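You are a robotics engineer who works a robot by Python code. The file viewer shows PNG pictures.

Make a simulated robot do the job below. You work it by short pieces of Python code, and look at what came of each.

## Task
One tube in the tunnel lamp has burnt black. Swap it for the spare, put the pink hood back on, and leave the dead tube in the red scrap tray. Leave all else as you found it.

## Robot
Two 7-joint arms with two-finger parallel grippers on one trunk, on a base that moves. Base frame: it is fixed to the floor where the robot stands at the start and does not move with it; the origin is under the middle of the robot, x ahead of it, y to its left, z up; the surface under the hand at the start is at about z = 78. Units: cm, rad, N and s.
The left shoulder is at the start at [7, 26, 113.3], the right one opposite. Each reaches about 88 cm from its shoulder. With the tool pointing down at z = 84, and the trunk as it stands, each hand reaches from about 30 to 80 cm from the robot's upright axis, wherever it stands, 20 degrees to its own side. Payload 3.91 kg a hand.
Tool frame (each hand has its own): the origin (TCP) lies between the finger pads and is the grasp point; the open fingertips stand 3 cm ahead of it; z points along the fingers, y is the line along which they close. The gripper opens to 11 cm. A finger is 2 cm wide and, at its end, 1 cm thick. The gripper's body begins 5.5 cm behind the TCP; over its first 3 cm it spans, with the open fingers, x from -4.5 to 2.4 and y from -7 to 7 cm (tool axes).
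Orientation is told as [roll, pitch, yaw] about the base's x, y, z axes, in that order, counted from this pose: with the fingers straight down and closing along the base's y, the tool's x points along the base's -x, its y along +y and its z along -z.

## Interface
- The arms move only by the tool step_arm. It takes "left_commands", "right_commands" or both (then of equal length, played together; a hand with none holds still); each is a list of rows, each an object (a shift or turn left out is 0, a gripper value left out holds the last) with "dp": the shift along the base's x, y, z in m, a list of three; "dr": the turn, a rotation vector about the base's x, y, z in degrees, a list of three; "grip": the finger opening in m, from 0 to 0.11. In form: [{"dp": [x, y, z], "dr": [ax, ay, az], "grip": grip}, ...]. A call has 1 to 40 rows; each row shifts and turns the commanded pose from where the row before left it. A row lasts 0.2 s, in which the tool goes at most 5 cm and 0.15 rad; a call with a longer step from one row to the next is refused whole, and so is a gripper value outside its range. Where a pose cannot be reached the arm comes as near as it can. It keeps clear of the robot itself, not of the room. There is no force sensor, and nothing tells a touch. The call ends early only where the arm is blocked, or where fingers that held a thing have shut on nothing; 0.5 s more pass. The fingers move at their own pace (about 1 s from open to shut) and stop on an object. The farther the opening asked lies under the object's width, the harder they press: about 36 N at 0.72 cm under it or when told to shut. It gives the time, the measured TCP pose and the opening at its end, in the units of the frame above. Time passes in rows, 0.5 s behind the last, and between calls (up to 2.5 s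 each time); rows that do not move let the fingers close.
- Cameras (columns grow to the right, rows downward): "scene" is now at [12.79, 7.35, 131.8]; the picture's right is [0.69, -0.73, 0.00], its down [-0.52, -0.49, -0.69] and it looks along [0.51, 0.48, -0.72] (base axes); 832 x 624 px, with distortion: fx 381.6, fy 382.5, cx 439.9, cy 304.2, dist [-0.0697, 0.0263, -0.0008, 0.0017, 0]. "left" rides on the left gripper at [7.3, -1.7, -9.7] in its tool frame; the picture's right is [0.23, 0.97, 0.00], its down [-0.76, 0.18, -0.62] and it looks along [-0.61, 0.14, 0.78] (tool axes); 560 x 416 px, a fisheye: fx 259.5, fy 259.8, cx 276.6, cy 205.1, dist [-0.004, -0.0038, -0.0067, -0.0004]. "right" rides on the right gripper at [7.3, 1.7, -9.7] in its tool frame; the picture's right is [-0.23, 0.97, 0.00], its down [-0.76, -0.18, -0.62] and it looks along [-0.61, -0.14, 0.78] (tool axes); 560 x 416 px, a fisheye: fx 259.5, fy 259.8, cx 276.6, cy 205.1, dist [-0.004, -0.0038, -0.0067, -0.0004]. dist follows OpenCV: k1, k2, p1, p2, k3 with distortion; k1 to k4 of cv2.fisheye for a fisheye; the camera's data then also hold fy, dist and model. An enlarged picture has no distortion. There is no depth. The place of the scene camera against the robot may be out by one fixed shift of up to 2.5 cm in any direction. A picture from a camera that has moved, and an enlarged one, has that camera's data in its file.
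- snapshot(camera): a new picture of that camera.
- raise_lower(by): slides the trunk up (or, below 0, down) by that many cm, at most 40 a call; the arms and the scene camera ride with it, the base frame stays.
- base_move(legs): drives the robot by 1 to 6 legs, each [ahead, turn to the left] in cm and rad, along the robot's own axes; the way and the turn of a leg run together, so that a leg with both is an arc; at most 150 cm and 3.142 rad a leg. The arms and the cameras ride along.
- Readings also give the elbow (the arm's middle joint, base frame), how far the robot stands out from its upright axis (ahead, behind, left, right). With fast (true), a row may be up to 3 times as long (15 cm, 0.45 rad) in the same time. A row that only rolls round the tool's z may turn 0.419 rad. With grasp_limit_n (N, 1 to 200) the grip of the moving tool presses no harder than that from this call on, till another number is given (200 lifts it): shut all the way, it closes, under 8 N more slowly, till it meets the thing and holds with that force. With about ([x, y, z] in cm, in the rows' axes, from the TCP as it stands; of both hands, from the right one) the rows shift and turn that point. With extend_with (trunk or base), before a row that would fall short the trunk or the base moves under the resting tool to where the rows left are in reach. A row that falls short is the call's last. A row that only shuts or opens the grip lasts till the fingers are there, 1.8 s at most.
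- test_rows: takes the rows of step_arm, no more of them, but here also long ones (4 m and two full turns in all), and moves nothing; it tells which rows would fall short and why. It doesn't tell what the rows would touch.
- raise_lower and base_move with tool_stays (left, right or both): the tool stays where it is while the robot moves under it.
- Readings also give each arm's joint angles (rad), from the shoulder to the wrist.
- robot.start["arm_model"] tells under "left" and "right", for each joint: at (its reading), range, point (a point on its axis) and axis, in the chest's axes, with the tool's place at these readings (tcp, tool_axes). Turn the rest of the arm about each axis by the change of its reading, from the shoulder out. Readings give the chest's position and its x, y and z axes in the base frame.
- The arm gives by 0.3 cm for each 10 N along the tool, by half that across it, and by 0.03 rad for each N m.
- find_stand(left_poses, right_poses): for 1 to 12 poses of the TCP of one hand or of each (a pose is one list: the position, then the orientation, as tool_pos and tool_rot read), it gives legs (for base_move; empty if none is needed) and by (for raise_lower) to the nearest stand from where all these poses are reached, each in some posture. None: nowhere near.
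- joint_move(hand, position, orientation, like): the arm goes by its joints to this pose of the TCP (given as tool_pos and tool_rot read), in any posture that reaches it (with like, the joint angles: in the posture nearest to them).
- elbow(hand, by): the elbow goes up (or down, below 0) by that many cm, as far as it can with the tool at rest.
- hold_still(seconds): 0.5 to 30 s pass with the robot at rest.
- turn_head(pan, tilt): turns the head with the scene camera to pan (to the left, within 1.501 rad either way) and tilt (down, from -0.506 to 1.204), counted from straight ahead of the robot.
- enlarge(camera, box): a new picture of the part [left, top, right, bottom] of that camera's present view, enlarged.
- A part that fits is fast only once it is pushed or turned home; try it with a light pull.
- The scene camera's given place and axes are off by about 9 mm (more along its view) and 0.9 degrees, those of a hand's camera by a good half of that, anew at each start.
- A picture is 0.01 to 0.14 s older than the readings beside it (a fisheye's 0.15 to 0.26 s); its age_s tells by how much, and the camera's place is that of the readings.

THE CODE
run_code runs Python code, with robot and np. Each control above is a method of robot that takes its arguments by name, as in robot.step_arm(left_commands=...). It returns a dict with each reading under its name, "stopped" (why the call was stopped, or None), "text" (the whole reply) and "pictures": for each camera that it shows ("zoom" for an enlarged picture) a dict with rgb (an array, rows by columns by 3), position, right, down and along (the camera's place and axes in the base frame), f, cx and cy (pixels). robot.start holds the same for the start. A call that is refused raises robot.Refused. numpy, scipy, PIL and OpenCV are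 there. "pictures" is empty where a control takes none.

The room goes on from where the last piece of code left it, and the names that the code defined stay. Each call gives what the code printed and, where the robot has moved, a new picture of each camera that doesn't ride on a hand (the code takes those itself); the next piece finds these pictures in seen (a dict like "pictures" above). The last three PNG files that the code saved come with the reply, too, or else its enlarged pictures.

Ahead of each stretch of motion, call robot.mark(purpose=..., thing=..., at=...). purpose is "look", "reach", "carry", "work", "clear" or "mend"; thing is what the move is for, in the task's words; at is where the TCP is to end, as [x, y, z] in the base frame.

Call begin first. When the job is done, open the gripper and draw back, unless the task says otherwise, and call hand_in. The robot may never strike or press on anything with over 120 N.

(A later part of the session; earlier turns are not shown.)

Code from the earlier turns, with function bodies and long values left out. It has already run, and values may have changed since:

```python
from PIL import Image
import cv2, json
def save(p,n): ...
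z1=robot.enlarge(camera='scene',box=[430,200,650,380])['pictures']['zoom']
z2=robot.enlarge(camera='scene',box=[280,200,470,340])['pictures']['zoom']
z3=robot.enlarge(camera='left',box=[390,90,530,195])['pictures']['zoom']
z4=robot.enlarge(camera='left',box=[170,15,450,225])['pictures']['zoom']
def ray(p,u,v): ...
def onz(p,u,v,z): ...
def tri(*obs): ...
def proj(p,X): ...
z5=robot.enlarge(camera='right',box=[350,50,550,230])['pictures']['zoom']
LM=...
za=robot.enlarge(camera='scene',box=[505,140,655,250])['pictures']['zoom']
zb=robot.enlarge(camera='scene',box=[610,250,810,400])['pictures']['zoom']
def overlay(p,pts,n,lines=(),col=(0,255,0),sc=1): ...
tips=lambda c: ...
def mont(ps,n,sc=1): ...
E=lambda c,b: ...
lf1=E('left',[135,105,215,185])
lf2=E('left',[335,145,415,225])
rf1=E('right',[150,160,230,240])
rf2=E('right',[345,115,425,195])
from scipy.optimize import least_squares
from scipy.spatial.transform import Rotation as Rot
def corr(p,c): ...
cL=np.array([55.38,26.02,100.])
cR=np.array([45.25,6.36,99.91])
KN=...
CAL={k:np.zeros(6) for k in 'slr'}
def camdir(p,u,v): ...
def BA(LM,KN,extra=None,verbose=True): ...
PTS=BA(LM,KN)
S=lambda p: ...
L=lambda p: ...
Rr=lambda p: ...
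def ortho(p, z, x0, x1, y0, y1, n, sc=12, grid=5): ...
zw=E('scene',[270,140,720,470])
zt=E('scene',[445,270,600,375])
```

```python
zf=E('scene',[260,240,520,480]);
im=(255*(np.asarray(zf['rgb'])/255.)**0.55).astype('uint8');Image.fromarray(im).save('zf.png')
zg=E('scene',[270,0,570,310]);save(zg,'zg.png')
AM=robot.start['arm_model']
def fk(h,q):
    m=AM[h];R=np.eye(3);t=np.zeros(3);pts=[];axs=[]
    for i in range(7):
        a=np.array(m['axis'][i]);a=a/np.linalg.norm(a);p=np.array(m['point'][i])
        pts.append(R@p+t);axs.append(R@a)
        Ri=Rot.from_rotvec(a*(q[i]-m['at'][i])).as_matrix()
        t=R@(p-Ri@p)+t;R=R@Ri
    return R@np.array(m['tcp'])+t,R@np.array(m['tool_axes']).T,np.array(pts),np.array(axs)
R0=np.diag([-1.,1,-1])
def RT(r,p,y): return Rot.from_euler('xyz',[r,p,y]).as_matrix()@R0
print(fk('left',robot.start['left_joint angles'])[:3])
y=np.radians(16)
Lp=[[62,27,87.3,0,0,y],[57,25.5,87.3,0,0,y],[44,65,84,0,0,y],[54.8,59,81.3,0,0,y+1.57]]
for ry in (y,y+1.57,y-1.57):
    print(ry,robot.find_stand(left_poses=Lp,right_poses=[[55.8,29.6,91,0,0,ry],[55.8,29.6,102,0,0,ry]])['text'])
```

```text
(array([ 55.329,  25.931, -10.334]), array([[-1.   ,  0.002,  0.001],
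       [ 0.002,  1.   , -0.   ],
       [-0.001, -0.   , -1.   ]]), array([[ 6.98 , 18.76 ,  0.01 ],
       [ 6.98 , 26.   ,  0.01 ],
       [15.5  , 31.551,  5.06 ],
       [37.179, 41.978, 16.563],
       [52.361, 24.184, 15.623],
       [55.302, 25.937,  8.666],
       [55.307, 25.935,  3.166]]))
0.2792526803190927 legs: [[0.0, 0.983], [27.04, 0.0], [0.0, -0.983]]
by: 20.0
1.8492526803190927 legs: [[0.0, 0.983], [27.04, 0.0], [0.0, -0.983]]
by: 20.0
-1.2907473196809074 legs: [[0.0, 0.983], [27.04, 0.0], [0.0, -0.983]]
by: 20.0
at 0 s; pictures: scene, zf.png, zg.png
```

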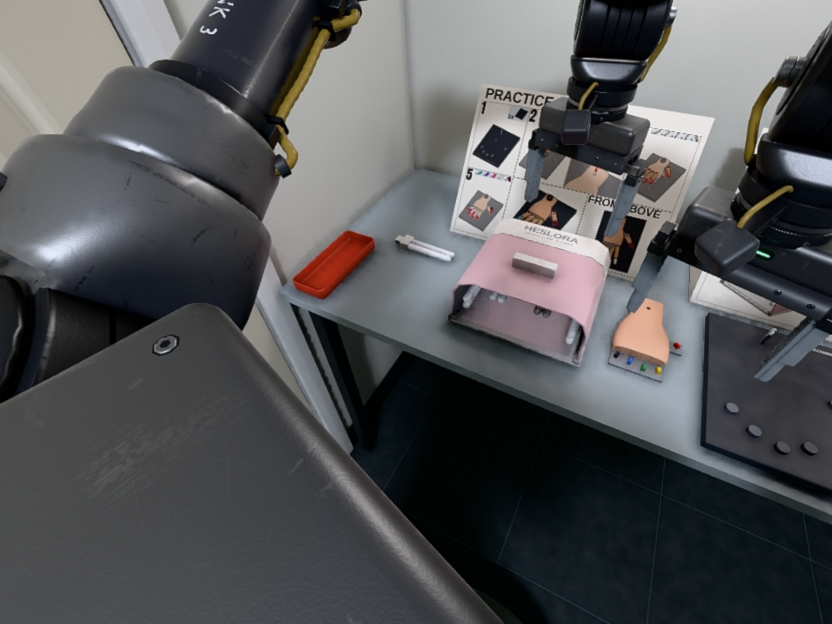

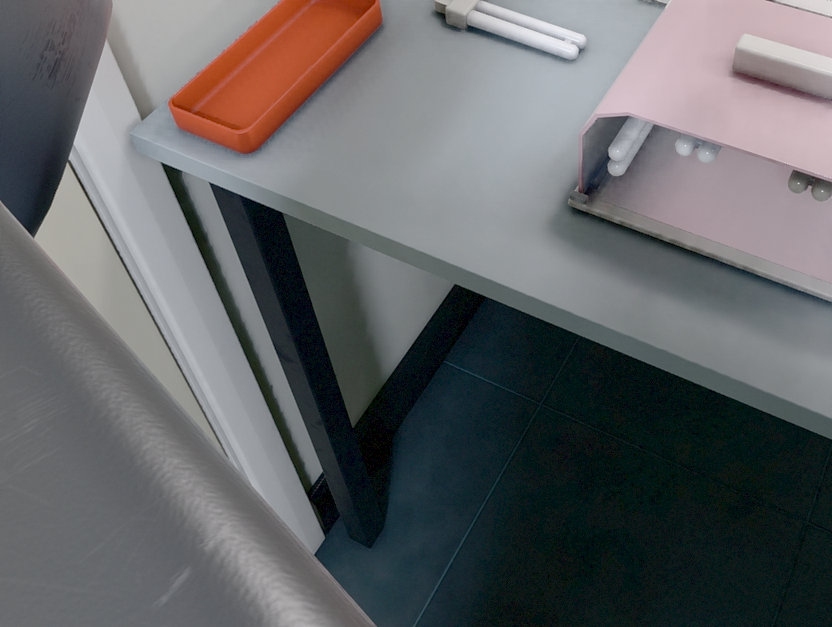

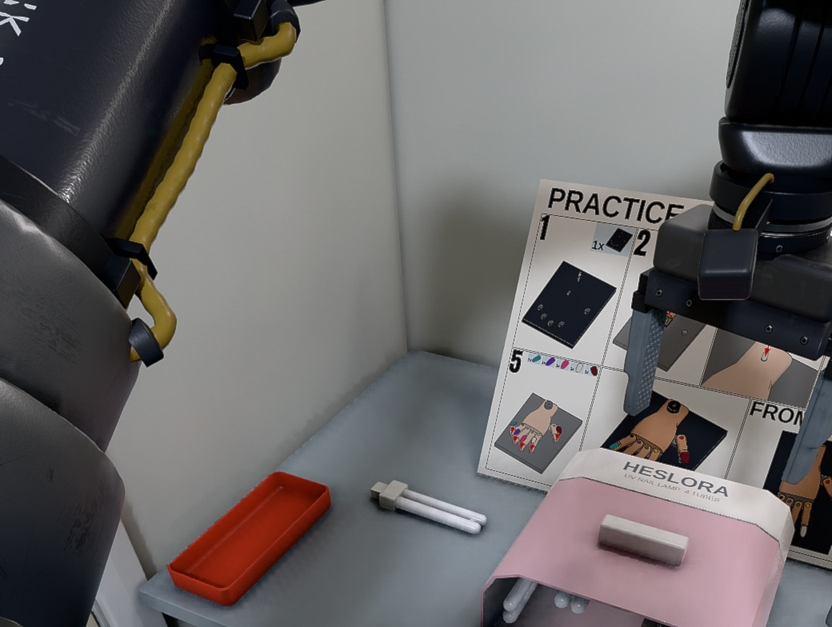

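```python
YT=np.radians(16.2);ut=np.array([np.cos(YT),np.sin(YT),0]);vt=np.array([-np.sin(YT),np.cos(YT),0])
T=lambda X:np.array([np.dot(X,ut),np.dot(X,vt),X[2]]).round(2)
W=lambda a,b,z:a*ut+b*vt+np.array([0,0,z])
for n,p,u,v,z in [('skirt',zf,445,362,0),('skirt2',zf,484,300,0),('skirt3',zf,328,533,0),('frame',zf,316,553,0),('frame2',zf,324,538,0),('leg',zf,369,547,0),('tcornerF',zf,131,133,78),('tedge',zf,832,412,78),('tcornerB',zg,412,351,78),('posterBL',zg,477,473,78.3),('tile',zf,540,402,0),('tile',zf,413,626,0)]:
    print(n,T(onz(S(p),u,v,z)))
# wall corner direction
for uv in [(385,5),(398,200),(407,340)]:
    o,d=ray(S(zg),*uv); print('corner ray',T(o),T(d*100), 'at a=100.5:',T(o+d*(100.5-o@ut)/(d@ut)))
o,d=ray(S(zg),541,180);b=T(onz(S(zg),477,473,78.3))[1];print('poster top',T(o+d*(b-o@vt)/(d@vt)))
for k in ('hFL','hNL','hFarL','hNR','hFR','bFR','plug','cap','bcorner','hole'): print(k,T(PTS[k]))
for n,uv in dict(tl=(298,143),tr=(416,176),bl=(57,356),br=(190,408)).items(): print(n,T(onz(S(z2),*uv,80.5)))
print('dead tip',T(tri((S(zt),489,254),(Rr(z5),217,426))[0]),T(tri((S(zt),540,270),(Rr(z5),203,433))[0]))
print('good tip',T(tri((S(zt),254,176),(Rr(z5),293,391))[0]),T(tri((S(zt),301,190),(Rr(z5),277,398))[0]))
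print('hood back',T(tri((S(z1),243,124),(L(z4),356,412))[0]),T(tri((S(z1),631,233),(L(z4),122,424))[0]))
```

```text
skirt [78.58 57.68  0.  ]
skirt2 [91.37 58.18  0.  ]
skirt3 [48.63 57.66  0.  ]
frame [45.7  57.46  0.  ]
frame2 [47.83 57.73  0.  ]
leg [49.58 51.65  0.  ]
tcornerF [45.76 56.6  78.  ]
tedge [46.67  3.72 78.  ]
tcornerB [100.21  57.19  78.  ]
posterBL [77.46 35.53 78.3 ]
tile [79.09 41.48  0.  ]
tile [43.8  40.95  0.  ]
corner ray [ 14.26   4.41 128.2 ] [ 84.33  52.48 -11.61] at a=100.5: [100.5   58.08 116.32]
corner ray [ 14.26   4.41 128.2 ] [ 81.27  50.55 -28.97] at a=100.5: [100.5   58.05  97.46]
corner ray [ 14.26   4.41 128.2 ] [ 76.5   47.61 -43.36] at a=100.5: [100.5   58.08  79.32]
poster top [ 91.56  35.53 104.65]
hFL [54.54 22.66 86.76]
hNL [61.11 16.26 89.59]
hFarL [62.6  16.32 89.63]
hNR [61.28  9.42 89.34]
hFR [62.49  9.47 89.75]
bFR [54.    1.33 78.7 ]
plug [68.26 43.89 79.27]
cap [70.51 40.62 79.47]
bcorner [ 48.8  -16.78  79.6 ]
hole [70.46 -6.66 80.  ]
tl [65.17 54.17 80.5 ]
tr [65.51 47.33 80.5 ]
bl [47.78 53.92 80.5 ]
br [47.83 46.65 80.5 ]
dead tip [55.9   9.93 85.19] [55.96  8.45 85.19]
good tip [55.92 17.18 85.11] [55.79 15.66 85.29]
hood back [68.98 22.82 86.86] [69.23  2.87 86.77]
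at 0 s; pictures: none, as the robot has not moved
```

```python
RNG={h:np.array(AM[h]['range']) for h in AM}
def Rz(a): return Rot.from_rotvec([0,0,a]).as_matrix()
def ik(h,X,Rw,st,q0,it=80,w0=0.0):
    # st=(x,y,heading,chest z)
    Rb=Rz(st[2]);x=Rb.T@(np.array(X)-[st[0],st[1],st[3]]);Rt=Rb.T@Rw
    q=np.array(q0,float);lo,hi=RNG[h].T
    for i in range(it):
        p,R,P,A=fk(h,q)
        e=np.concatenate([(x-p)/30,Rot.from_matrix(Rt@R.T).as_rotvec()])
        if np.linalg.norm(e)<3e-4: break
        J=np.vstack([np.cross(A,p-P).T/30,A.T])
        free=np.ones(7,bool)
        for k in range(3):
            Jf=J*free;dq=Jf.T@np.linalg.solve(Jf@Jf.T+1e-3*np.eye(6),e)
            bad=((q<=lo+1e-6)&(dq<0))|((q>=hi-1e-6)&(dq>0))
            if not bad.any(): break
            free&=~bad
        n=np.abs(dq).max()
        q=np.clip(q+dq*min(1,.3/max(n,1e-9)),lo,hi)
    el=Rb@P[3]+[st[0],st[1],st[3]]
    return q,np.linalg.norm(e),el
def TR(yaw,roll=0,pitch=0):
    # tool orientation: yaw about z counted from table axis; roll about table a axis; pitch about table b axis (degrees)
    return Rot.from_rotvec(ut*np.radians(roll)).as_matrix()@Rot.from_rotvec(vt*np.radians(pitch)).as_matrix()@Rz(YT+np.radians(yaw))@R0
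def track(h,wps,st,q0,verbose=False):
    q=np.array(q0);p,R,_,_=fk(h,q);Rb=Rz(st[2]);p=Rb@p+[st[0],st[1],st[3]];R=Rb@R
    out=[]
    for X,Rw in wps:
        rv=Rot.from_matrix(Rw@R.T).as_rotvec();n=int(max(np.linalg.norm(X-p)/6,np.linalg.norm(rv)/.25))+1
        em=0;bm=-99
        for k in range(1,n+1):
            q,e,el=ik(h,p+(X-p)*k/n,Rot.from_rotvec(rv*k/n).as_matrix()@R,st,q,it=25);em=max(em,e);bm=max(bm,el@vt)
        p,R=X,Rw;out.append((em,bm))
        if verbose: print(h,T(X),q.round(2),'err %.3f'%em,'elbow',T(el),'bmax %.1f'%bm)
    return np.array(out)
def stand(ahead,turn,by,h0=0.):
    if abs(turn)<1e-6: return (ahead,0,0,113.3+by)
    r=ahead/turn
    return (r*np.sin(turn),r*(1-np.cos(turn)),turn,113.3+by)
qL0=robot.start['left_joint angles'];qR0=robot.start['right_joint angles']
def LW(f=0):
    return [(W(67.3,9.2,95),TR(f)),(W(67.3,9.2,87.2),TR(f)),(W(62,9.2,87.2),TR(f)),(W(62,9.2,95),TR(f)),(W(61,50,92),TR(f,15)),(W(61,50,82),TR(f,15)),(W(61,48,90),TR(f,15)),(W(69,41.7,88),TR(f+90)),(W(69,41.7,81.2),TR(f+90)),(W(66,40,95),TR(f+80)),(W(62,9.2,95),TR(f)),(W(62,9.2,87.2),TR(f)),(W(67.3,9.2,87.2),TR(f))]
def RW(f):
    return [(W(61.9,12.8,98),TR(f)),(W(61.9,12.8,91),TR(f)),(W(61.9,12.8,103),TR(f)),(W(58,-16,103),TR(f))]
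for st in [stand(0,.35,0),stand(10,.4,10),stand(10,.4,20)]:
    print(np.round(st,2))
    track('left',LW(0),st,qL0,True);track('right',RW(-90),st,qR0,True)
```

```text
[  0.     0.     0.35 113.3 ]
left [67.3  9.2 95. ] [ 1.86 -0.31 -2.57  0.58 -1.08  1.03  2.52] err 0.005 elbow [ 40.84  15.66 120.81] bmax 40.2
left [67.3  9.2 87.2] [ 1.71 -0.31 -2.55  0.53 -1.03  0.92  2.55] err 0.000 elbow [ 41.57  15.72 115.7 ] bmax 15.7
left [62.   9.2 87.2] [ 1.75 -0.08 -2.05  0.97 -1.26  0.42  2.58] err 0.000 elbow [ 42.67  23.09 118.58] bmax 23.1
left [62.   9.2 95. ] [ 1.88 -0.09 -2.03  0.96 -1.35  0.53  2.54] err 0.000 elbow [ 41.59  22.64 123.51] bmax 23.0
left [61. 50. 92.] [ 1.91  0.47 -2.37  1.03 -1.29  0.35  2.  ] err 0.000 elbow [ 37.5   43.99 122.8 ] bmax 44.0
left [61. 50. 82.] [ 1.73  0.47 -2.36  0.98 -1.15  0.27  2.05] err 0.000 elbow [ 38.74  43.94 116.47] bmax 44.2
left [61. 48. 90.] [ 1.88  0.46 -2.34  1.07 -1.27  0.31  2.06] err 0.000 elbow [ 37.96  43.61 121.86] bmax 44.0
left [69.  41.7 88. ] [ 1.56  0.09 -2.57  0.03 -1.47  1.01  3.  ] err 0.144 elbow [ 42.81  30.83 110.43] bmax 41.7
left [69.  41.7 81.2] [ 1.48  0.1  -2.57  0.03 -1.41  1.01  3.  ] err 0.221 elbow [ 42.41  31.05 107.27] bmax 31.0
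left [66. 40. 95.] [ 1.74  0.11 -2.57  0.27 -1.47  0.99  3.  ] err 0.185 elbow [ 42.91  30.04 116.01] bmax 30.3
left [62.   9.2 95. ] [ 1.88 -0.09 -2.02  0.95 -1.35  0.53  2.54] err 0.029 elbow [ 41.61  22.64 123.44] bmax 34.6
left [62.   9.2 87.2] [ 1.75 -0.08 -2.04  0.97 -1.26  0.42  2.58] err 0.000 elbow [ 42.68  23.1  118.51] bmax 23.1
left [67.3  9.2 87.2] [ 1.66 -0.34 -2.57  0.4  -1.11  0.96  2.44] err 0.000 elbow [ 41.25  14.49 113.99] bmax 14.5
right [61.9 12.8 98. ] [ 2.08 -0.4  -2.57  0.94 -0.56  1.01 -1.38] err 0.080 elbow [ 38.65  -7.12 127.69] bmax -6.0
right [61.9 12.8 91. ] [ 1.95 -0.4  -2.57  0.93 -0.58  0.89 -1.41] err 0.083 elbow [ 40.22  -7.01 123.62] bmax -7.0
right [ 61.9  12.8 103. ] [ 2.16 -0.4  -2.57  0.91 -0.56  1.1  -1.38] err 0.084 elbow [ 37.42  -7.2  130.11] bmax -7.1
right [ 58. -16. 103.] [ 2.38  0.18 -2.57  1.64 -0.72  0.74 -1.7 ] err 0.000 elbow [ 36.9  -28.67 138.54] bmax -9.0
[  9.74   1.97   0.4  123.3 ]
left [67.3  9.2 95. ] [ 1.73 -0.04 -1.99  1.21 -1.22  0.3   2.72] err 0.000 elbow [ 51.45  25.98 128.08] bmax 42.5
left [67.3  9.2 87.2] [ 1.59 -0.07 -2.06  1.12 -1.13  0.23  2.69] err 0.000 elbow [ 51.74  24.94 122.69] bmax 25.6
left [62.   9.2 87.2] [ 1.59  0.02 -1.99  1.42 -1.16  0.09  2.86] err 0.000 elbow [ 51.67  28.32 122.95] bmax 28.3
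left [62.   9.2 95. ] [ 1.73  0.05 -1.91  1.5  -1.25  0.18  2.91] err 0.000 elbow [ 51.26  29.25 128.33] bmax 29.2
left [61. 50. 92.] [ 1.8   0.68 -2.26  1.47 -1.21  0.02  2.23] err 0.000 elbow [ 41.67  51.07 128.41] bmax 51.1
left [61. 50. 82.] [ 1.59  0.62 -2.28  1.32 -1.04 -0.04  2.2 ] err 0.000 elbow [ 43.39  49.54 121.79] bmax 50.5
left [61. 48. 90.] [ 1.75  0.65 -2.24  1.48 -1.19 -0.01  2.28] err 0.000 elbow [ 42.65  50.18 127.17] bmax 50.2
left [69.  41.7 88. ] [ 1.41  0.26 -1.52  0.25 -1.47 -0.04  3.  ] err 0.083 elbow [ 49.66  36.84 117.6 ] bmax 49.2
left [69.  41.7 81.2] [ 1.15  0.39 -0.89  0.54 -1.46 -0.62  3.  ] err 0.046 elbow [ 45.68  41.9  110.45] bmax 41.9
left [66. 40. 95.] [ 1.6   0.28 -2.03  0.49 -1.47  0.47  3.  ] err 0.211 elbow [ 49.73  38.03 122.95] bmax 40.3
left [62.   9.2 95. ] [ 1.61  0.08 -1.7   1.45 -1.45  0.05  2.83] err 0.210 elbow [ 51.5   30.03 124.39] bmax 41.9
left [62.   9.2 87.2] [ 1.48  0.06 -1.78  1.37 -1.34 -0.04  2.77] err 0.000 elbow [ 51.38  29.31 119.32] bmax 29.8
left [67.3  9.2 87.2] [ 1.5  -0.04 -1.83  1.04 -1.31  0.06  2.55] err 0.000 elbow [ 51.58  25.68 119.7 ] bmax 25.7
right [61.9 12.8 98. ] [ 1.71 -0.25 -1.79  1.09 -1.41  0.23 -1.68] err 0.000 elbow [ 53.8   -9.35 127.52] bmax -9.3
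right [61.9 12.8 91. ] [ 1.58 -0.27 -1.87  1.03 -1.32  0.16 -1.7 ] err 0.000 elbow [ 53.78  -8.79 122.9 ] bmax -8.8
right [ 61.9  12.8 103. ] [ 1.8  -0.25 -1.75  1.09 -1.47  0.3  -1.69] err 0.000 elbow [ 53.26  -9.41 130.8 ] bmax -9.2
right [ 58. -16. 103.] [ 1.83  0.56 -1.71  2.08 -1.47  0.19 -1.51] err 0.000 elbow [ 54.43 -39.33 131.41] bmax -16.0
[  9.74   1.97   0.4  133.3 ]
left [67.3  9.2 95. ] [ 1.55 -0.08 -2.07  1.07 -1.11  0.21  2.66] err 0.000 elbow [ 51.66  24.52 130.96] bmax 43.6
left [67.3  9.2 87.2] [ 1.39 -0.15 -2.16  0.87 -1.01  0.21  2.58] err 0.000 elbow [ 50.66  22.02 125.1 ] bmax 23.5
left [62.   9.2 87.2] [ 1.41 -0.03 -2.08  1.21 -1.04  0.02  2.74] err 0.000 elbow [ 50.96  26.26 125.62] bmax 26.3
left [62.   9.2 95. ] [ 1.55  0.02 -2.    1.38 -1.15  0.06  2.83] err 0.000 elbow [ 51.62  28.06 131.12] bmax 28.1
left [61. 50. 92.] [ 1.6   0.61 -2.31  1.32 -1.02 -0.02  2.21] err 0.000 elbow [ 43.57  49.33 132.14] bmax 49.3
left [61. 50. 82.] [ 1.37  0.51 -2.33  1.06 -0.86 -0.    2.16] err 0.000 elbow [ 44.62  46.06 124.31] bmax 48.0
left [61. 48. 90.] [ 1.55  0.57 -2.3   1.32 -1.01 -0.05  2.25] err 0.000 elbow [ 44.36  48.17 130.64] bmax 48.2
left [69.  41.7 88. ] [ 1.18  0.36 -1.19  0.45 -1.33 -0.36  3.  ] err 0.000 elbow [ 46.44  40.36 120.53] bmax 47.2
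left [69.  41.7 81.2] [ 1.06  0.24 -0.52  0.07 -0.9  -0.82  2.28] err 0.000 elbow [ 46.44  37.06 117.54] bmax 37.1
left [66. 40. 95.] [ 1.27  0.44 -1.3   0.67 -1.47 -0.24  3.  ] err 0.116 elbow [ 46.23  43.05 123.71] bmax 43.1
left [62.   9.2 95. ] [ 1.36  0.06 -1.63  1.29 -1.44 -0.18  2.68] err 0.114 elbow [ 50.69  29.28 125.1 ] bmax 43.4
left [62.   9.2 87.2] [ 1.24  0.02 -1.71  1.12 -1.29 -0.23  2.54] err 0.000 elbow [ 49.53  27.71 120.64] bmax 28.6
left [67.3  9.2 87.2] [ 1.27 -0.12 -1.76  0.72 -1.24 -0.08  2.31] err 0.000 elbow [ 49.77  22.56 121.64] bmax 22.6
right [61.9 12.8 98. ] [ 1.52 -0.28 -1.88  0.98 -1.29  0.13 -1.73] err 0.000 elbow [ 53.49  -8.43 130.61] bmax -8.4
right [61.9 12.8 91. ] [ 1.39 -0.33 -1.99  0.82 -1.19  0.11 -1.81] err 0.000 elbow [ 51.94  -6.94 125.87] bmax -6.9
right [ 61.9  12.8 103. ] [ 1.61 -0.26 -1.82  1.05 -1.36  0.16 -1.7 ] err 0.000 elbow [ 53.91  -9.04 133.87] bmax -7.9
right [ 58. -16. 103.] [ 1.59  0.55 -1.75  2.01 -1.41 -0.05 -1.57] err 0.000 elbow [ 55.52 -38.92 133.51] bmax -15.6
at 0 s; pictures: none, as the robot has not moved
```

```python
r=robot.test_rows(left_commands=[{'dp':[-0.05,0.2,0],'dr':[0,0,-90]}]);print({k:v for k,v in r.items() if k!='pictures'})
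def LW(f=-180,t=12):
    return [(W(60,36,103),TR(-90)),(W(67.3,9.2,95),TR(f)),(W(68.5,9.2,87.),TR(f)),(W(62,9.2,87.2),TR(f)),(W(62,9.2,95),TR(f)),(W(61,49,92),TR(f,t)),(W(61,50,81.5),TR(f,t)),(W(61,48,90),TR(f,t)),(W(69,41.7,88),TR(f+90)),(W(69,41.7,81),TR(f+90)),(W(66,40,95),TR(f+80)),(W(62,9.2,95),TR(f)),(W(62,9.2,87.2),TR(f)),(W(68.5,9.2,87.2),TR(f))]
def RW(f):
    return [(W(61.9,12.8,98),TR(f)),(W(61.9,12.8,91),TR(f)),(W(61.9,12.8,102),TR(f)),(W(60,-17,102),TR(f))]
import time;t0=time.time()
for ah in (6,10):
  for tu in (.2,.28,.36,.44):
    for by in (0,10,18):
        st=stand(ah,tu,by)
        a=track('left',LW(),st,qL0);b=track('right',RW(-90),st,qR0)
        print(ah,tu,by,'L err %.3f bmax %.1f R err %.3f'%(a[:,0].max(),a[:,1].max(),b[:,0].max()))
print(time.time()-t0)
```

```text
{'stopped': None, 'text': 'every row is in reach', 'every row is in reach': ''}
6 0.2 0 L err 0.000 bmax 50.1 R err 0.300
6 0.2 10 L err 0.000 bmax 49.5 R err 0.315
6 0.2 18 L err 0.000 bmax 49.2 R err 0.325
6 0.28 0 L err 0.000 bmax 48.8 R err 0.162
6 0.28 10 L err 0.000 bmax 48.3 R err 0.201
6 0.28 18 L err 0.000 bmax 48.2 R err 0.231
6 0.36 0 L err 0.000 bmax 47.4 R err 0.014
6 0.36 10 L err 0.000 bmax 47.0 R err 0.010
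6 0.36 18 L err 0.194 bmax 47.0 R err 0.041
6 0.44 0 L err 0.000 bmax 46.6 R err 0.000
6 0.44 10 L err 0.000 bmax 46.9 R err 0.000
6 0.44 18 L err 0.097 bmax 47.2 R err 0.000
10 0.2 0 L err 0.000 bmax 52.2 R err 0.151
10 0.2 10 L err 0.000 bmax 51.6 R err 0.256
10 0.2 18 L err 0.000 bmax 51.1 R err 0.269
10 0.28 0 L err 0.000 bmax 51.0 R err 0.064
10 0.28 10 L err 0.000 bmax 50.5 R err 0.058
10 0.28 18 L err 0.000 bmax 50.3 R err 0.091
10 0.36 0 L err 0.000 bmax 49.8 R err 0.000
10 0.36 10 L err 0.000 bmax 49.5 R err 0.000
10 0.36 18 L err 0.000 bmax 49.4 R err 0.000
10 0.44 0 L err 0.000 bmax 48.5 R err 0.000
10 0.44 10 L err 0.000 bmax 48.3 R err 0.000
10 0.44 18 L err 0.000 bmax 48.4 R err 0.000
3.3073556423187256
at 0 s; pictures: scene
```

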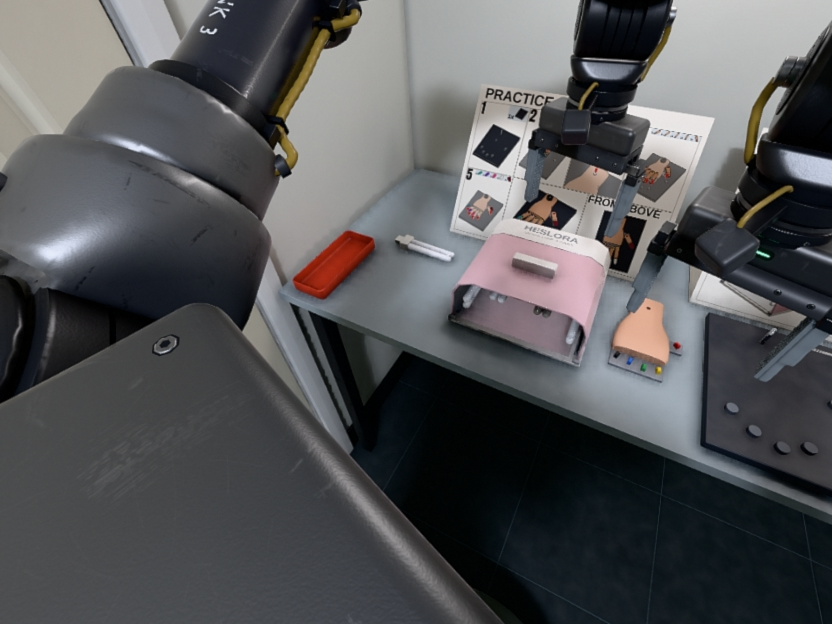

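```python
for ah in (6,8,10):
  for tu in (.44,.52,.6):
    for by in (0,8):
        st=stand(ah,tu,by)
        a=track('left',LW(),st,qL0);b=track('right',RW(-90),st,qR0)
        print(ah,tu,by,'L err %.3f bmax %.1f R err %.3f'%(a[:,0].max(),a[:,1].max(),b[:,0].max()))
for st in (stand(9,.48,0),stand(9,.48,8)):
    print(st);track('left',LW(),st,qL0,True);track('right',RW(-90),st,qR0,True)
```

```text
6 0.44 0 L err 0.000 bmax 46.6 R err 0.000
6 0.44 8 L err 0.000 bmax 46.8 R err 0.000
6 0.52 0 L err 0.029 bmax 48.6 R err 0.000
6 0.52 8 L err 0.056 bmax 48.9 R err 0.000
6 0.6 0 L err 0.212 bmax 50.4 R err 0.000
6 0.6 8 L err 0.314 bmax 50.6 R err 0.000
8 0.44 0 L err 0.000 bmax 47.3 R err 0.000
8 0.44 8 L err 0.000 bmax 47.0 R err 0.000
8 0.52 0 L err 0.000 bmax 48.8 R err 0.000
8 0.52 8 L err 0.007 bmax 49.0 R err 0.000
8 0.6 0 L err 0.158 bmax 50.6 R err 0.000
8 0.6 8 L err 0.251 bmax 50.8 R err 0.000
10 0.44 0 L err 0.000 bmax 48.5 R err 0.000
10 0.44 8 L err 0.000 bmax 48.1 R err 0.000
10 0.52 0 L err 0.000 bmax 48.9 R err 0.000
10 0.52 8 L err 0.000 bmax 49.1 R err 0.000
10 0.6 0 L err 0.052 bmax 50.8 R err 0.000
10 0.6 8 L err 0.173 bmax 51.0 R err 0.000
(np.float64(8.658359541402804), np.float64(2.118845197888422), 0.48, 113.3)
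left [ 60.  36. 103.] [ 2.19  0.43 -2.17  1.54 -1.28  0.57  0.83] err 0.000 elbow [ 37.36  45.4  132.56] bmax 47.8
left [67.3  9.2 95. ] [ 2.04 -0.25 -2.32  1.14 -0.91  0.76 -0.3 ] err 0.000 elbow [ 45.41  21.74 127.83] bmax 42.9
left [68.5  9.2 87. ] [ 1.88 -0.28 -2.39  1.05 -0.86  0.68 -0.3 ] err 0.000 elbow [ 47.2   20.88 121.92] bmax 21.4
left [62.   9.2 87.2] [ 1.94 -0.16 -2.24  1.43 -0.89  0.46 -0.15] err 0.000 elbow [ 46.78  25.13 124.9 ] bmax 25.1
left [62.   9.2 95. ] [ 2.09 -0.14 -2.19  1.44 -0.94  0.59 -0.16] err 0.000 elbow [ 44.71  25.4  130.06] bmax 25.4
left [61. 49. 92.] [ 2.09  0.42 -2.56  1.45 -1.02  0.4  -0.85] err 0.000 elbow [ 39.19  46.44 128.44] bmax 46.4
left [61.  50.  81.5] [ 1.87  0.43 -2.57  1.37 -0.91  0.27 -0.84] err 0.000 elbow [ 41.46  47.21 121.22] bmax 47.2
left [61. 48. 90.] [ 2.05  0.42 -2.54  1.46 -1.01  0.36 -0.82] err 0.000 elbow [ 39.85  46.39 127.18] bmax 46.9
left [69.  41.7 88. ] [ 1.78  0.29 -2.2   0.9  -1.23  0.5   0.44] err 0.000 elbow [ 44.89  41.85 119.07] bmax 45.7
left [69.  41.7 81. ] [ 1.65  0.28 -2.2   0.85 -1.14  0.45  0.45] err 0.000 elbow [ 45.51  41.49 114.41] bmax 41.8
left [66. 40. 95.] [ 1.94  0.37 -2.14  1.16 -1.31  0.48  0.39] err 0.000 elbow [ 42.19  44.27 124.73] bmax 44.3
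left [62.   9.2 95. ] [ 2.01 -0.1  -2.04  1.4  -1.13  0.52 -0.25] err 0.000 elbow [ 45.71  26.64 127.88] bmax 42.9
left [62.   9.2 87.2] [ 1.87 -0.12 -2.1   1.39 -1.06  0.39 -0.24] err 0.000 elbow [ 47.44  26.5  122.71] bmax 26.7
left [68.5  9.2 87.2] [ 1.82 -0.26 -2.24  0.98 -1.05  0.6  -0.45] err 0.000 elbow [ 47.63  21.47 120.33] bmax 24.4
right [61.9 12.8 98. ] [ 1.91 -0.13 -1.77  1.2  -1.47  0.4  -1.63] err 0.000 elbow [ 53.8   -9.86 125.14] bmax -9.8
right [61.9 12.8 91. ] [ 1.79 -0.12 -1.82  1.23 -1.39  0.29 -1.59] err 0.000 elbow [ 55.1   -9.9  120.62] bmax -9.9
right [ 61.9  12.8 102. ] [ 2.01 -0.15 -1.81  1.17 -1.47  0.52 -1.65] err 0.000 elbow [ 52.34  -9.57 128.32] bmax -9.6
right [ 60. -17. 102.] [ 2.12  0.66 -1.83  2.02 -1.47  0.42 -1.62] err 0.000 elbow [ 51.9  -39.7  129.03] bmax -16.3
(np.float64(8.658359541402804), np.float64(2.118845197888422), 0.48, 121.3)
left [ 60.  36. 103.] [ 2.05  0.45 -2.18  1.6  -1.17  0.42  0.9 ] err 0.000 elbow [ 39.16  46.78 136.04] bmax 48.0
left [67.3  9.2 95. ] [ 1.89 -0.26 -2.36  1.13 -0.86  0.63 -0.27] err 0.000 elbow [ 47.14  21.78 130.7 ] bmax 44.1
left [68.5  9.2 87. ] [ 1.71 -0.32 -2.46  0.95 -0.8   0.61 -0.31] err 0.000 elbow [ 47.98  20.07 123.89] bmax 21.0
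left [62.   9.2 87.2] [ 1.78 -0.19 -2.32  1.35 -0.83  0.36 -0.17] err 0.000 elbow [ 48.12  24.23 127.  ] bmax 24.2
left [62.   9.2 95. ] [ 1.94 -0.16 -2.25  1.42 -0.88  0.46 -0.15] err 0.000 elbow [ 46.81  25.09 132.79] bmax 25.1
left [61. 49. 92.] [ 1.93  0.42 -2.56  1.41 -0.93  0.29 -0.82] err 0.000 elbow [ 41.14  46.83 131.2 ] bmax 46.8
left [61.  50.  81.5] [ 1.69  0.4  -2.57  1.24 -0.82  0.22 -0.85] err 0.000 elbow [ 42.91  46.44 123.01] bmax 46.8
left [61. 48. 90.] [ 1.88  0.42 -2.54  1.41 -0.93  0.26 -0.8 ] err 0.000 elbow [ 41.74  46.61 129.67] bmax 46.7
left [69.  41.7 88. ] [ 1.62  0.27 -2.16  0.81 -1.16  0.42  0.42] err 0.000 elbow [ 45.6   41.33 121.3 ] bmax 45.9
left [69.  41.7 81. ] [ 1.48  0.21 -2.22  0.64 -1.06  0.45  0.39] err 0.000 elbow [ 46.07  39.03 115.89] bmax 40.5
left [66. 40. 95.] [ 1.77  0.4  -2.06  1.15 -1.26  0.33  0.39] err 0.000 elbow [ 43.16  45.27 126.93] bmax 45.3
left [62.   9.2 95. ] [ 1.83 -0.11 -2.04  1.37 -1.13  0.35 -0.27] err 0.000 elbow [ 47.7   26.96 129.59] bmax 43.8
left [62.   9.2 87.2] [ 1.69 -0.14 -2.12  1.3  -1.05  0.26 -0.3 ] err 0.000 elbow [ 48.52  26.12 124.05] bmax 26.6
left [68.5  9.2 87.2] [ 1.64 -0.29 -2.26  0.85 -1.04  0.5  -0.52] err 0.000 elbow [ 48.17  20.69 121.82] bmax 23.9
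right [61.9 12.8 98. ] [ 1.74 -0.12 -1.76  1.21 -1.43  0.23 -1.61] err 0.000 elbow [ 55.42  -9.92 127.  ] bmax -9.8
right [61.9 12.8 91. ] [ 1.62 -0.13 -1.83  1.18 -1.34  0.15 -1.63] err 0.000 elbow [ 55.68  -9.49 122.4 ] bmax -9.5
right [ 61.9  12.8 102. ] [ 1.82 -0.12 -1.75  1.21 -1.47  0.3  -1.62] err 0.000 elbow [ 54.86  -9.96 129.81] bmax -9.9
right [ 60. -17. 102.] [ 1.88  0.69 -1.76  2.06 -1.47  0.22 -1.59] err 0.000 elbow [ 54.35 -39.97 130.28] bmax -16.4
at 0 s; pictures: none, as the robot has not moved
```

```python
robot.mark(purpose='reach',thing='pink hood',at=[46.7,26.4,102.9])
r=robot.base_move(legs=[[8.5,0.43]]);print(r['text'])
r=robot.turn_head(pan=0.3,tilt=0.82);print(r['text'])
ST=r
```

```text
time: 2.1
left_tool_pos: [47.83, 48.51, 102.88]
left_tool_rot: [-0.003, 0.001, 0.428]
left_gripper_width: 10.99
left_joint angles: [2.105, 0.511, -1.946, 1.602, -1.461, 0.457, 2.599]
left_elbow: [24.61, 55.41, 129.62]
right_tool_pos: [46.83, 26.44, 102.87]
right_tool_rot: [-0.002, -0.002, 0.428]
right_gripper_width: 10.98
right_joint angles: [2.094, -0.15, -1.723, 1.536, -1.351, 0.525, -3.007]
right_elbow: [51.09, 2.59, 131.26]
trunk travel left (down, up): [-64.3, 29.7]
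robot x, y, heading: [8.62, 1.9, 0.429]
stands out: [60.7, 28.4, 50.0, 32.4]
chest position: [8.31, 1.83, 113.36]
chest axes: [[0.9099, 0.4149, -0.0003], [-0.4149, 0.9099, -0.001], [-0.0001, 0.001, 1.0]]
head pan, tilt: [0.756, 0.803]
time: 3.4
left_tool_pos: [47.86, 48.49, 102.95]
left_tool_rot: [-0.001, 0.001, 0.428]
left_gripper_width: 10.99
left_joint angles: [2.105, 0.511, -1.946, 1.602, -1.461, 0.457, 2.599]
left_elbow: [24.61, 55.41, 129.62]
right_tool_pos: [46.89, 26.39, 102.81]
right_tool_rot: [0.0, -0.002, 0.428]
right_gripper_width: 10.98
right_joint angles: [2.094, -0.15, -1.723, 1.536, -1.351, 0.525, -3.007]
right_elbow: [51.09, 2.59, 131.26]
trunk travel left (down, up): [-64.3, 29.7]
robot x, y, heading: [8.61, 1.9, 0.429]
stands out: [60.7, 28.4, 49.9, 32.5]
chest position: [8.32, 1.75, 113.33]
chest axes: [[0.9099, 0.4149, -0.0002], [-0.4149, 0.9099, -0.0001], [0.0001, 0.0002, 1.0]]
head pan, tilt: [0.302, 0.82]
at 3 s; pictures: scene
```

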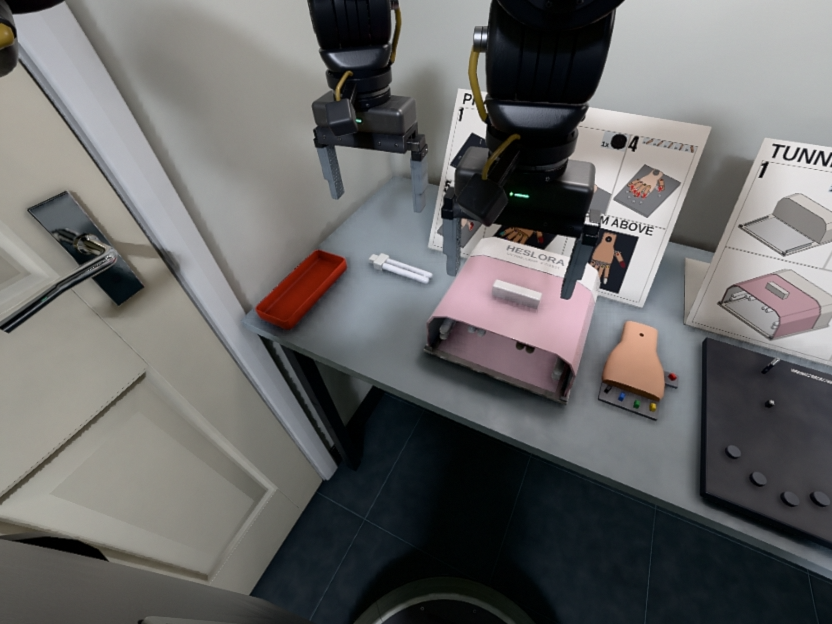

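```python
s1=seen['scene']
zp=E('scene',[672,125,832,365]);save(zp,'zp.png')
l1=robot.snapshot(camera='left')['pictures']['left'];r1=robot.snapshot(camera='right')['pictures']['right']
mont([l1,r1],'lr.png',1.4)
```

```text
at 3 s; pictures: zp.png, lr.png
```

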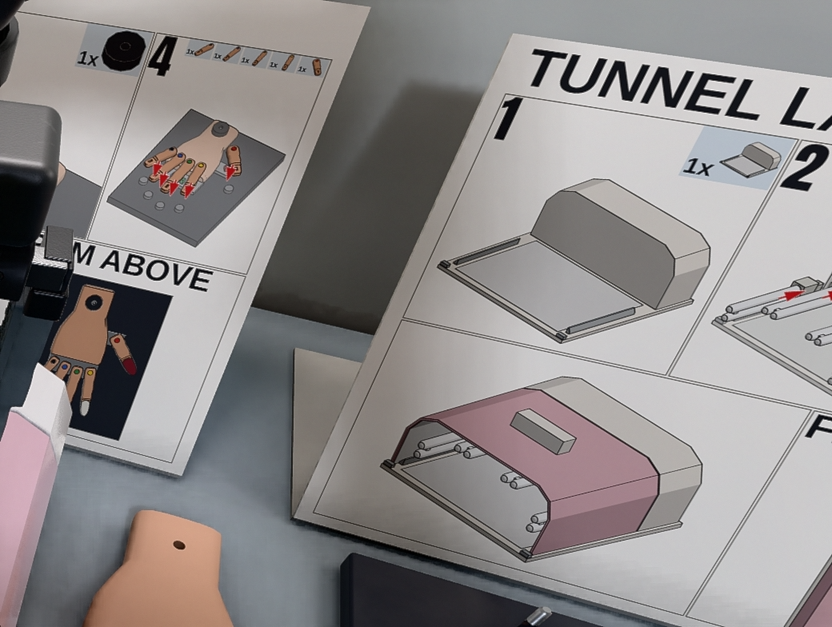

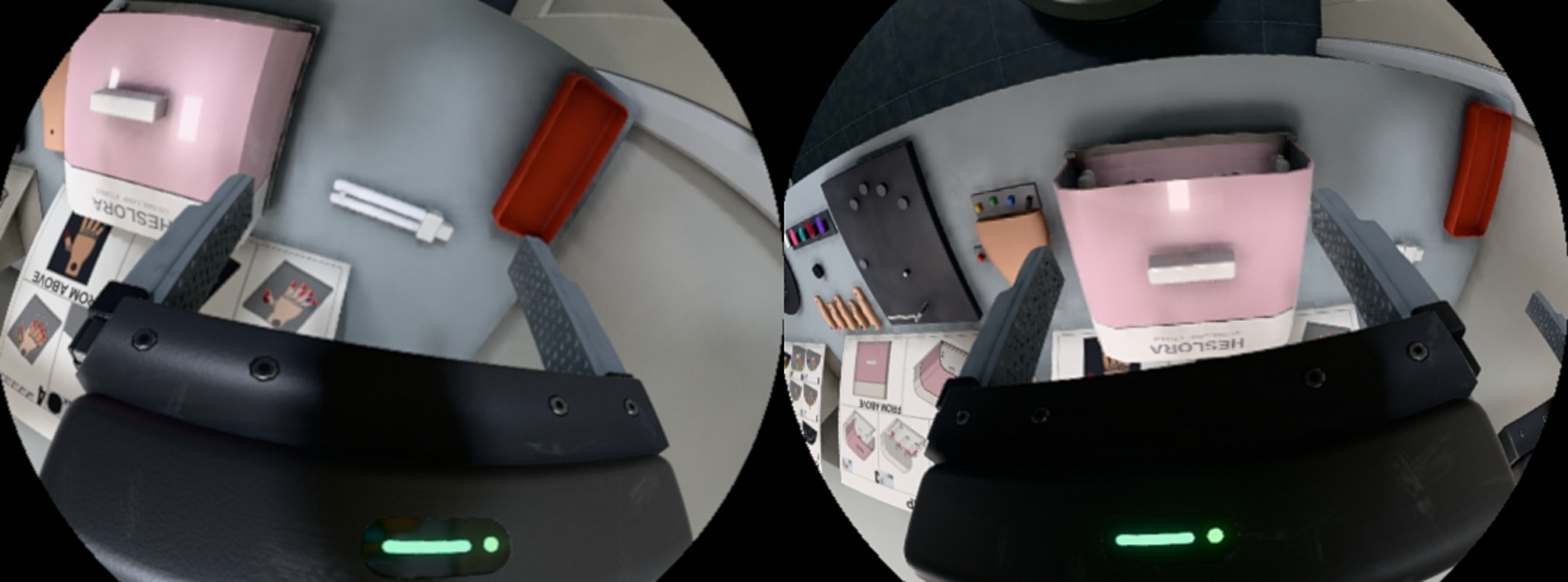

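```python
zp2=E('right',[35,235,120,365]);Image.fromarray(np.asarray(zp2['rgb']).astype('uint8')[::-1,::-1]).resize((1000,1000),Image.BICUBIC).save('zp2.png')
ra=E('right',[185,85,390,265]);la=E('left',[40,0,235,185]);mont([la,ra],'a.png',1.4)
lb=E('left',[228,100,332,204]);lc=E('left',[335,40,475,185]);mont([lb,lc],'b.png',1.4)
```

```text
at 3 s; pictures: zp2.png, a.png, b.png
```

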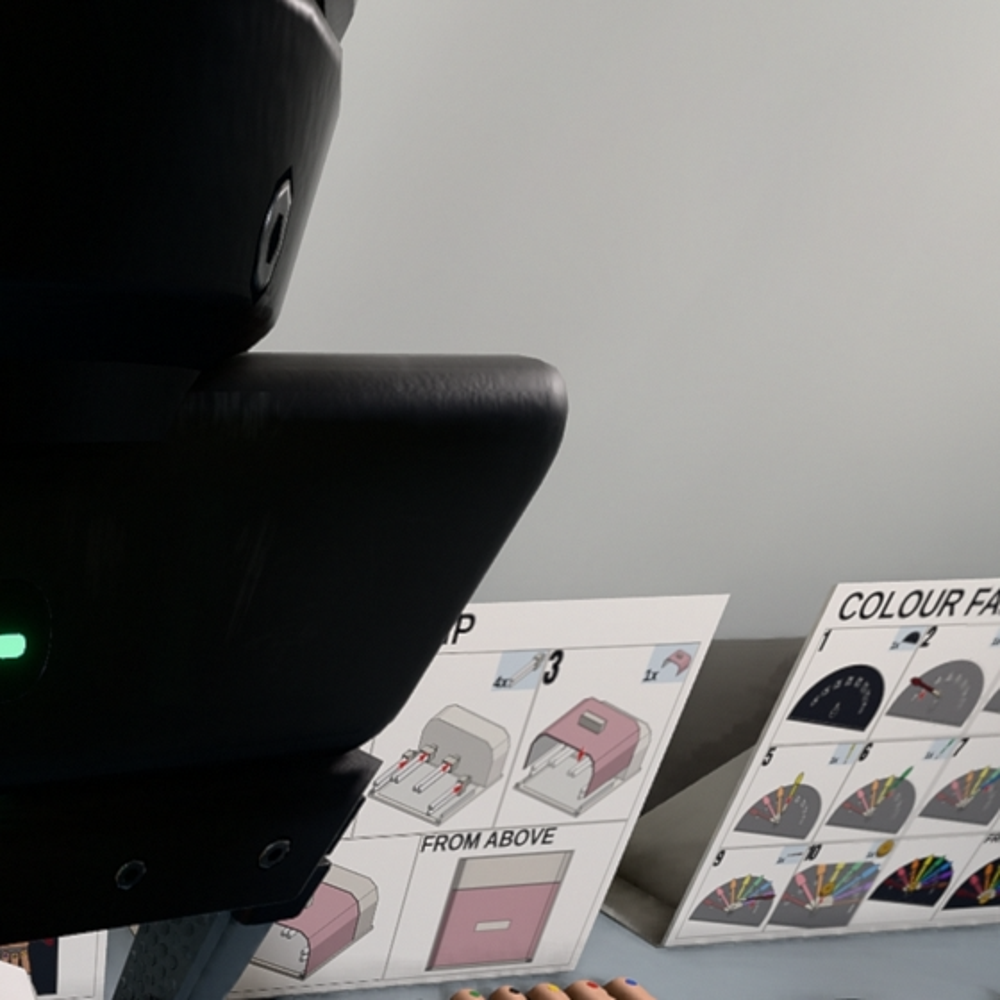

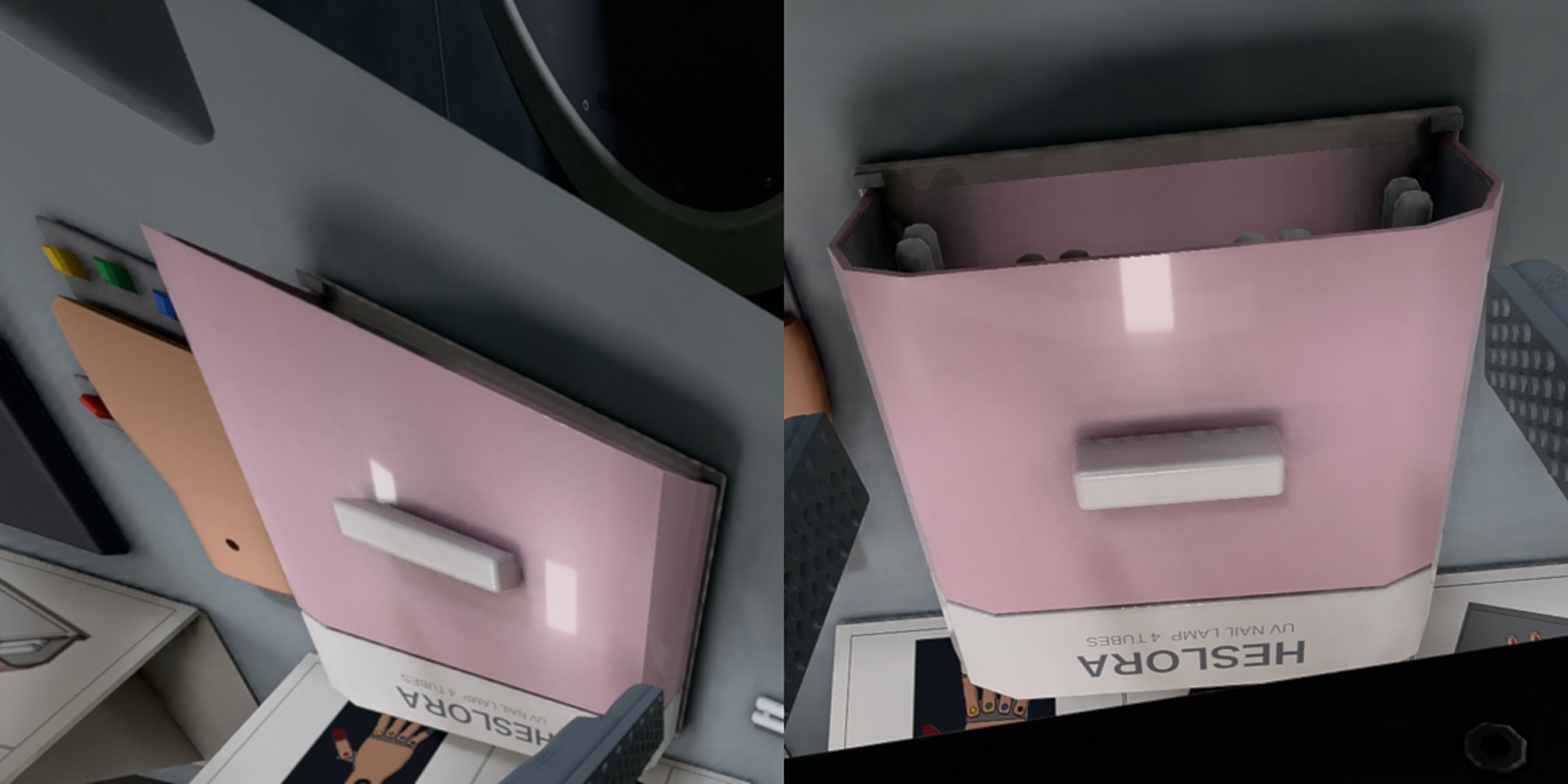

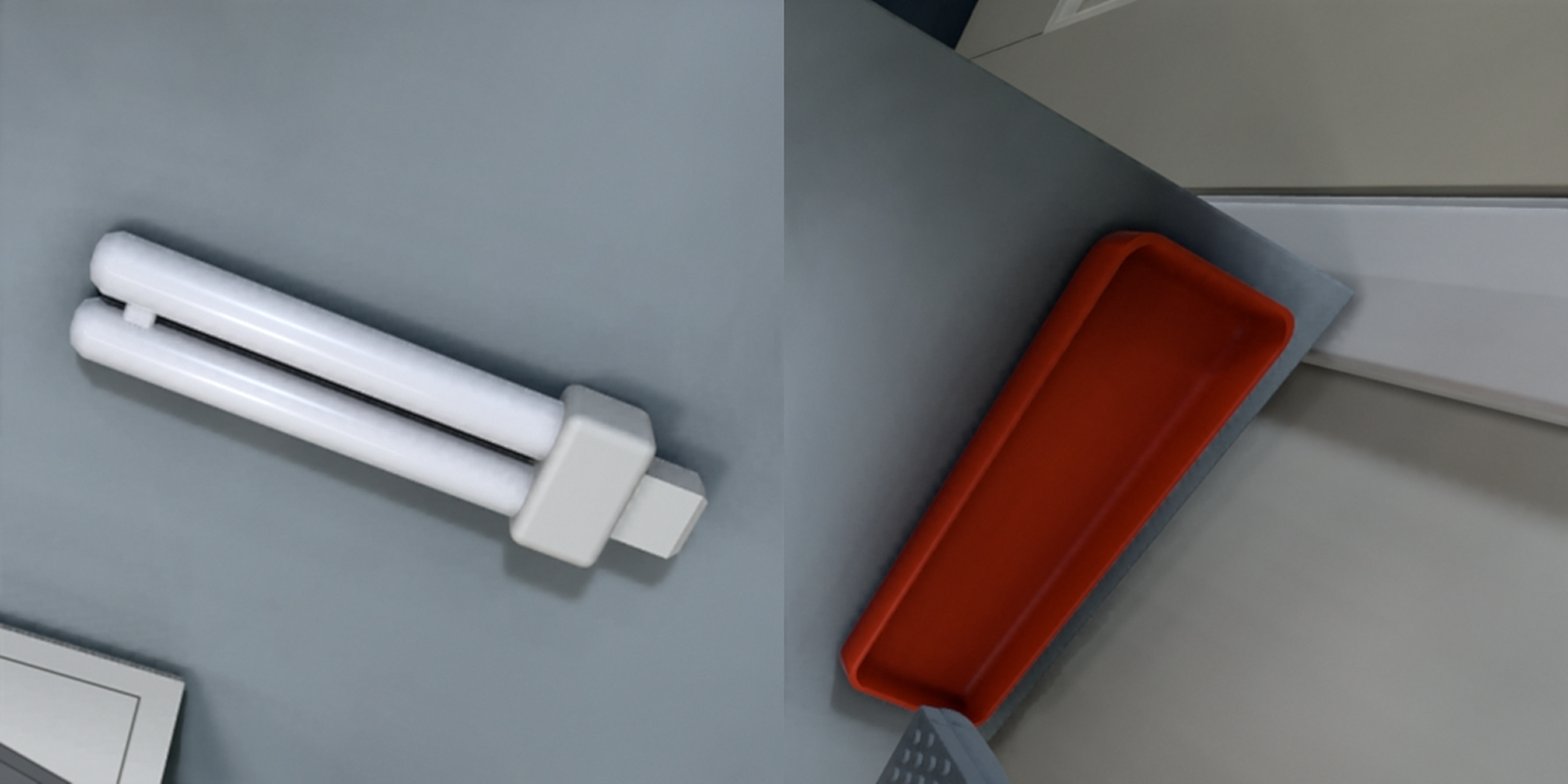

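```python
sa=E('scene',[410,230,680,425]);save(sa,'sa.png')
sb=E('scene',[240,205,450,350]);save(sb,'sb.png')
sc_=E('scene',[350,232,450,302]);save(sc_,'sc.png')
```

```text
at 3 s; pictures: sa.png, sb.png, sc.png
```

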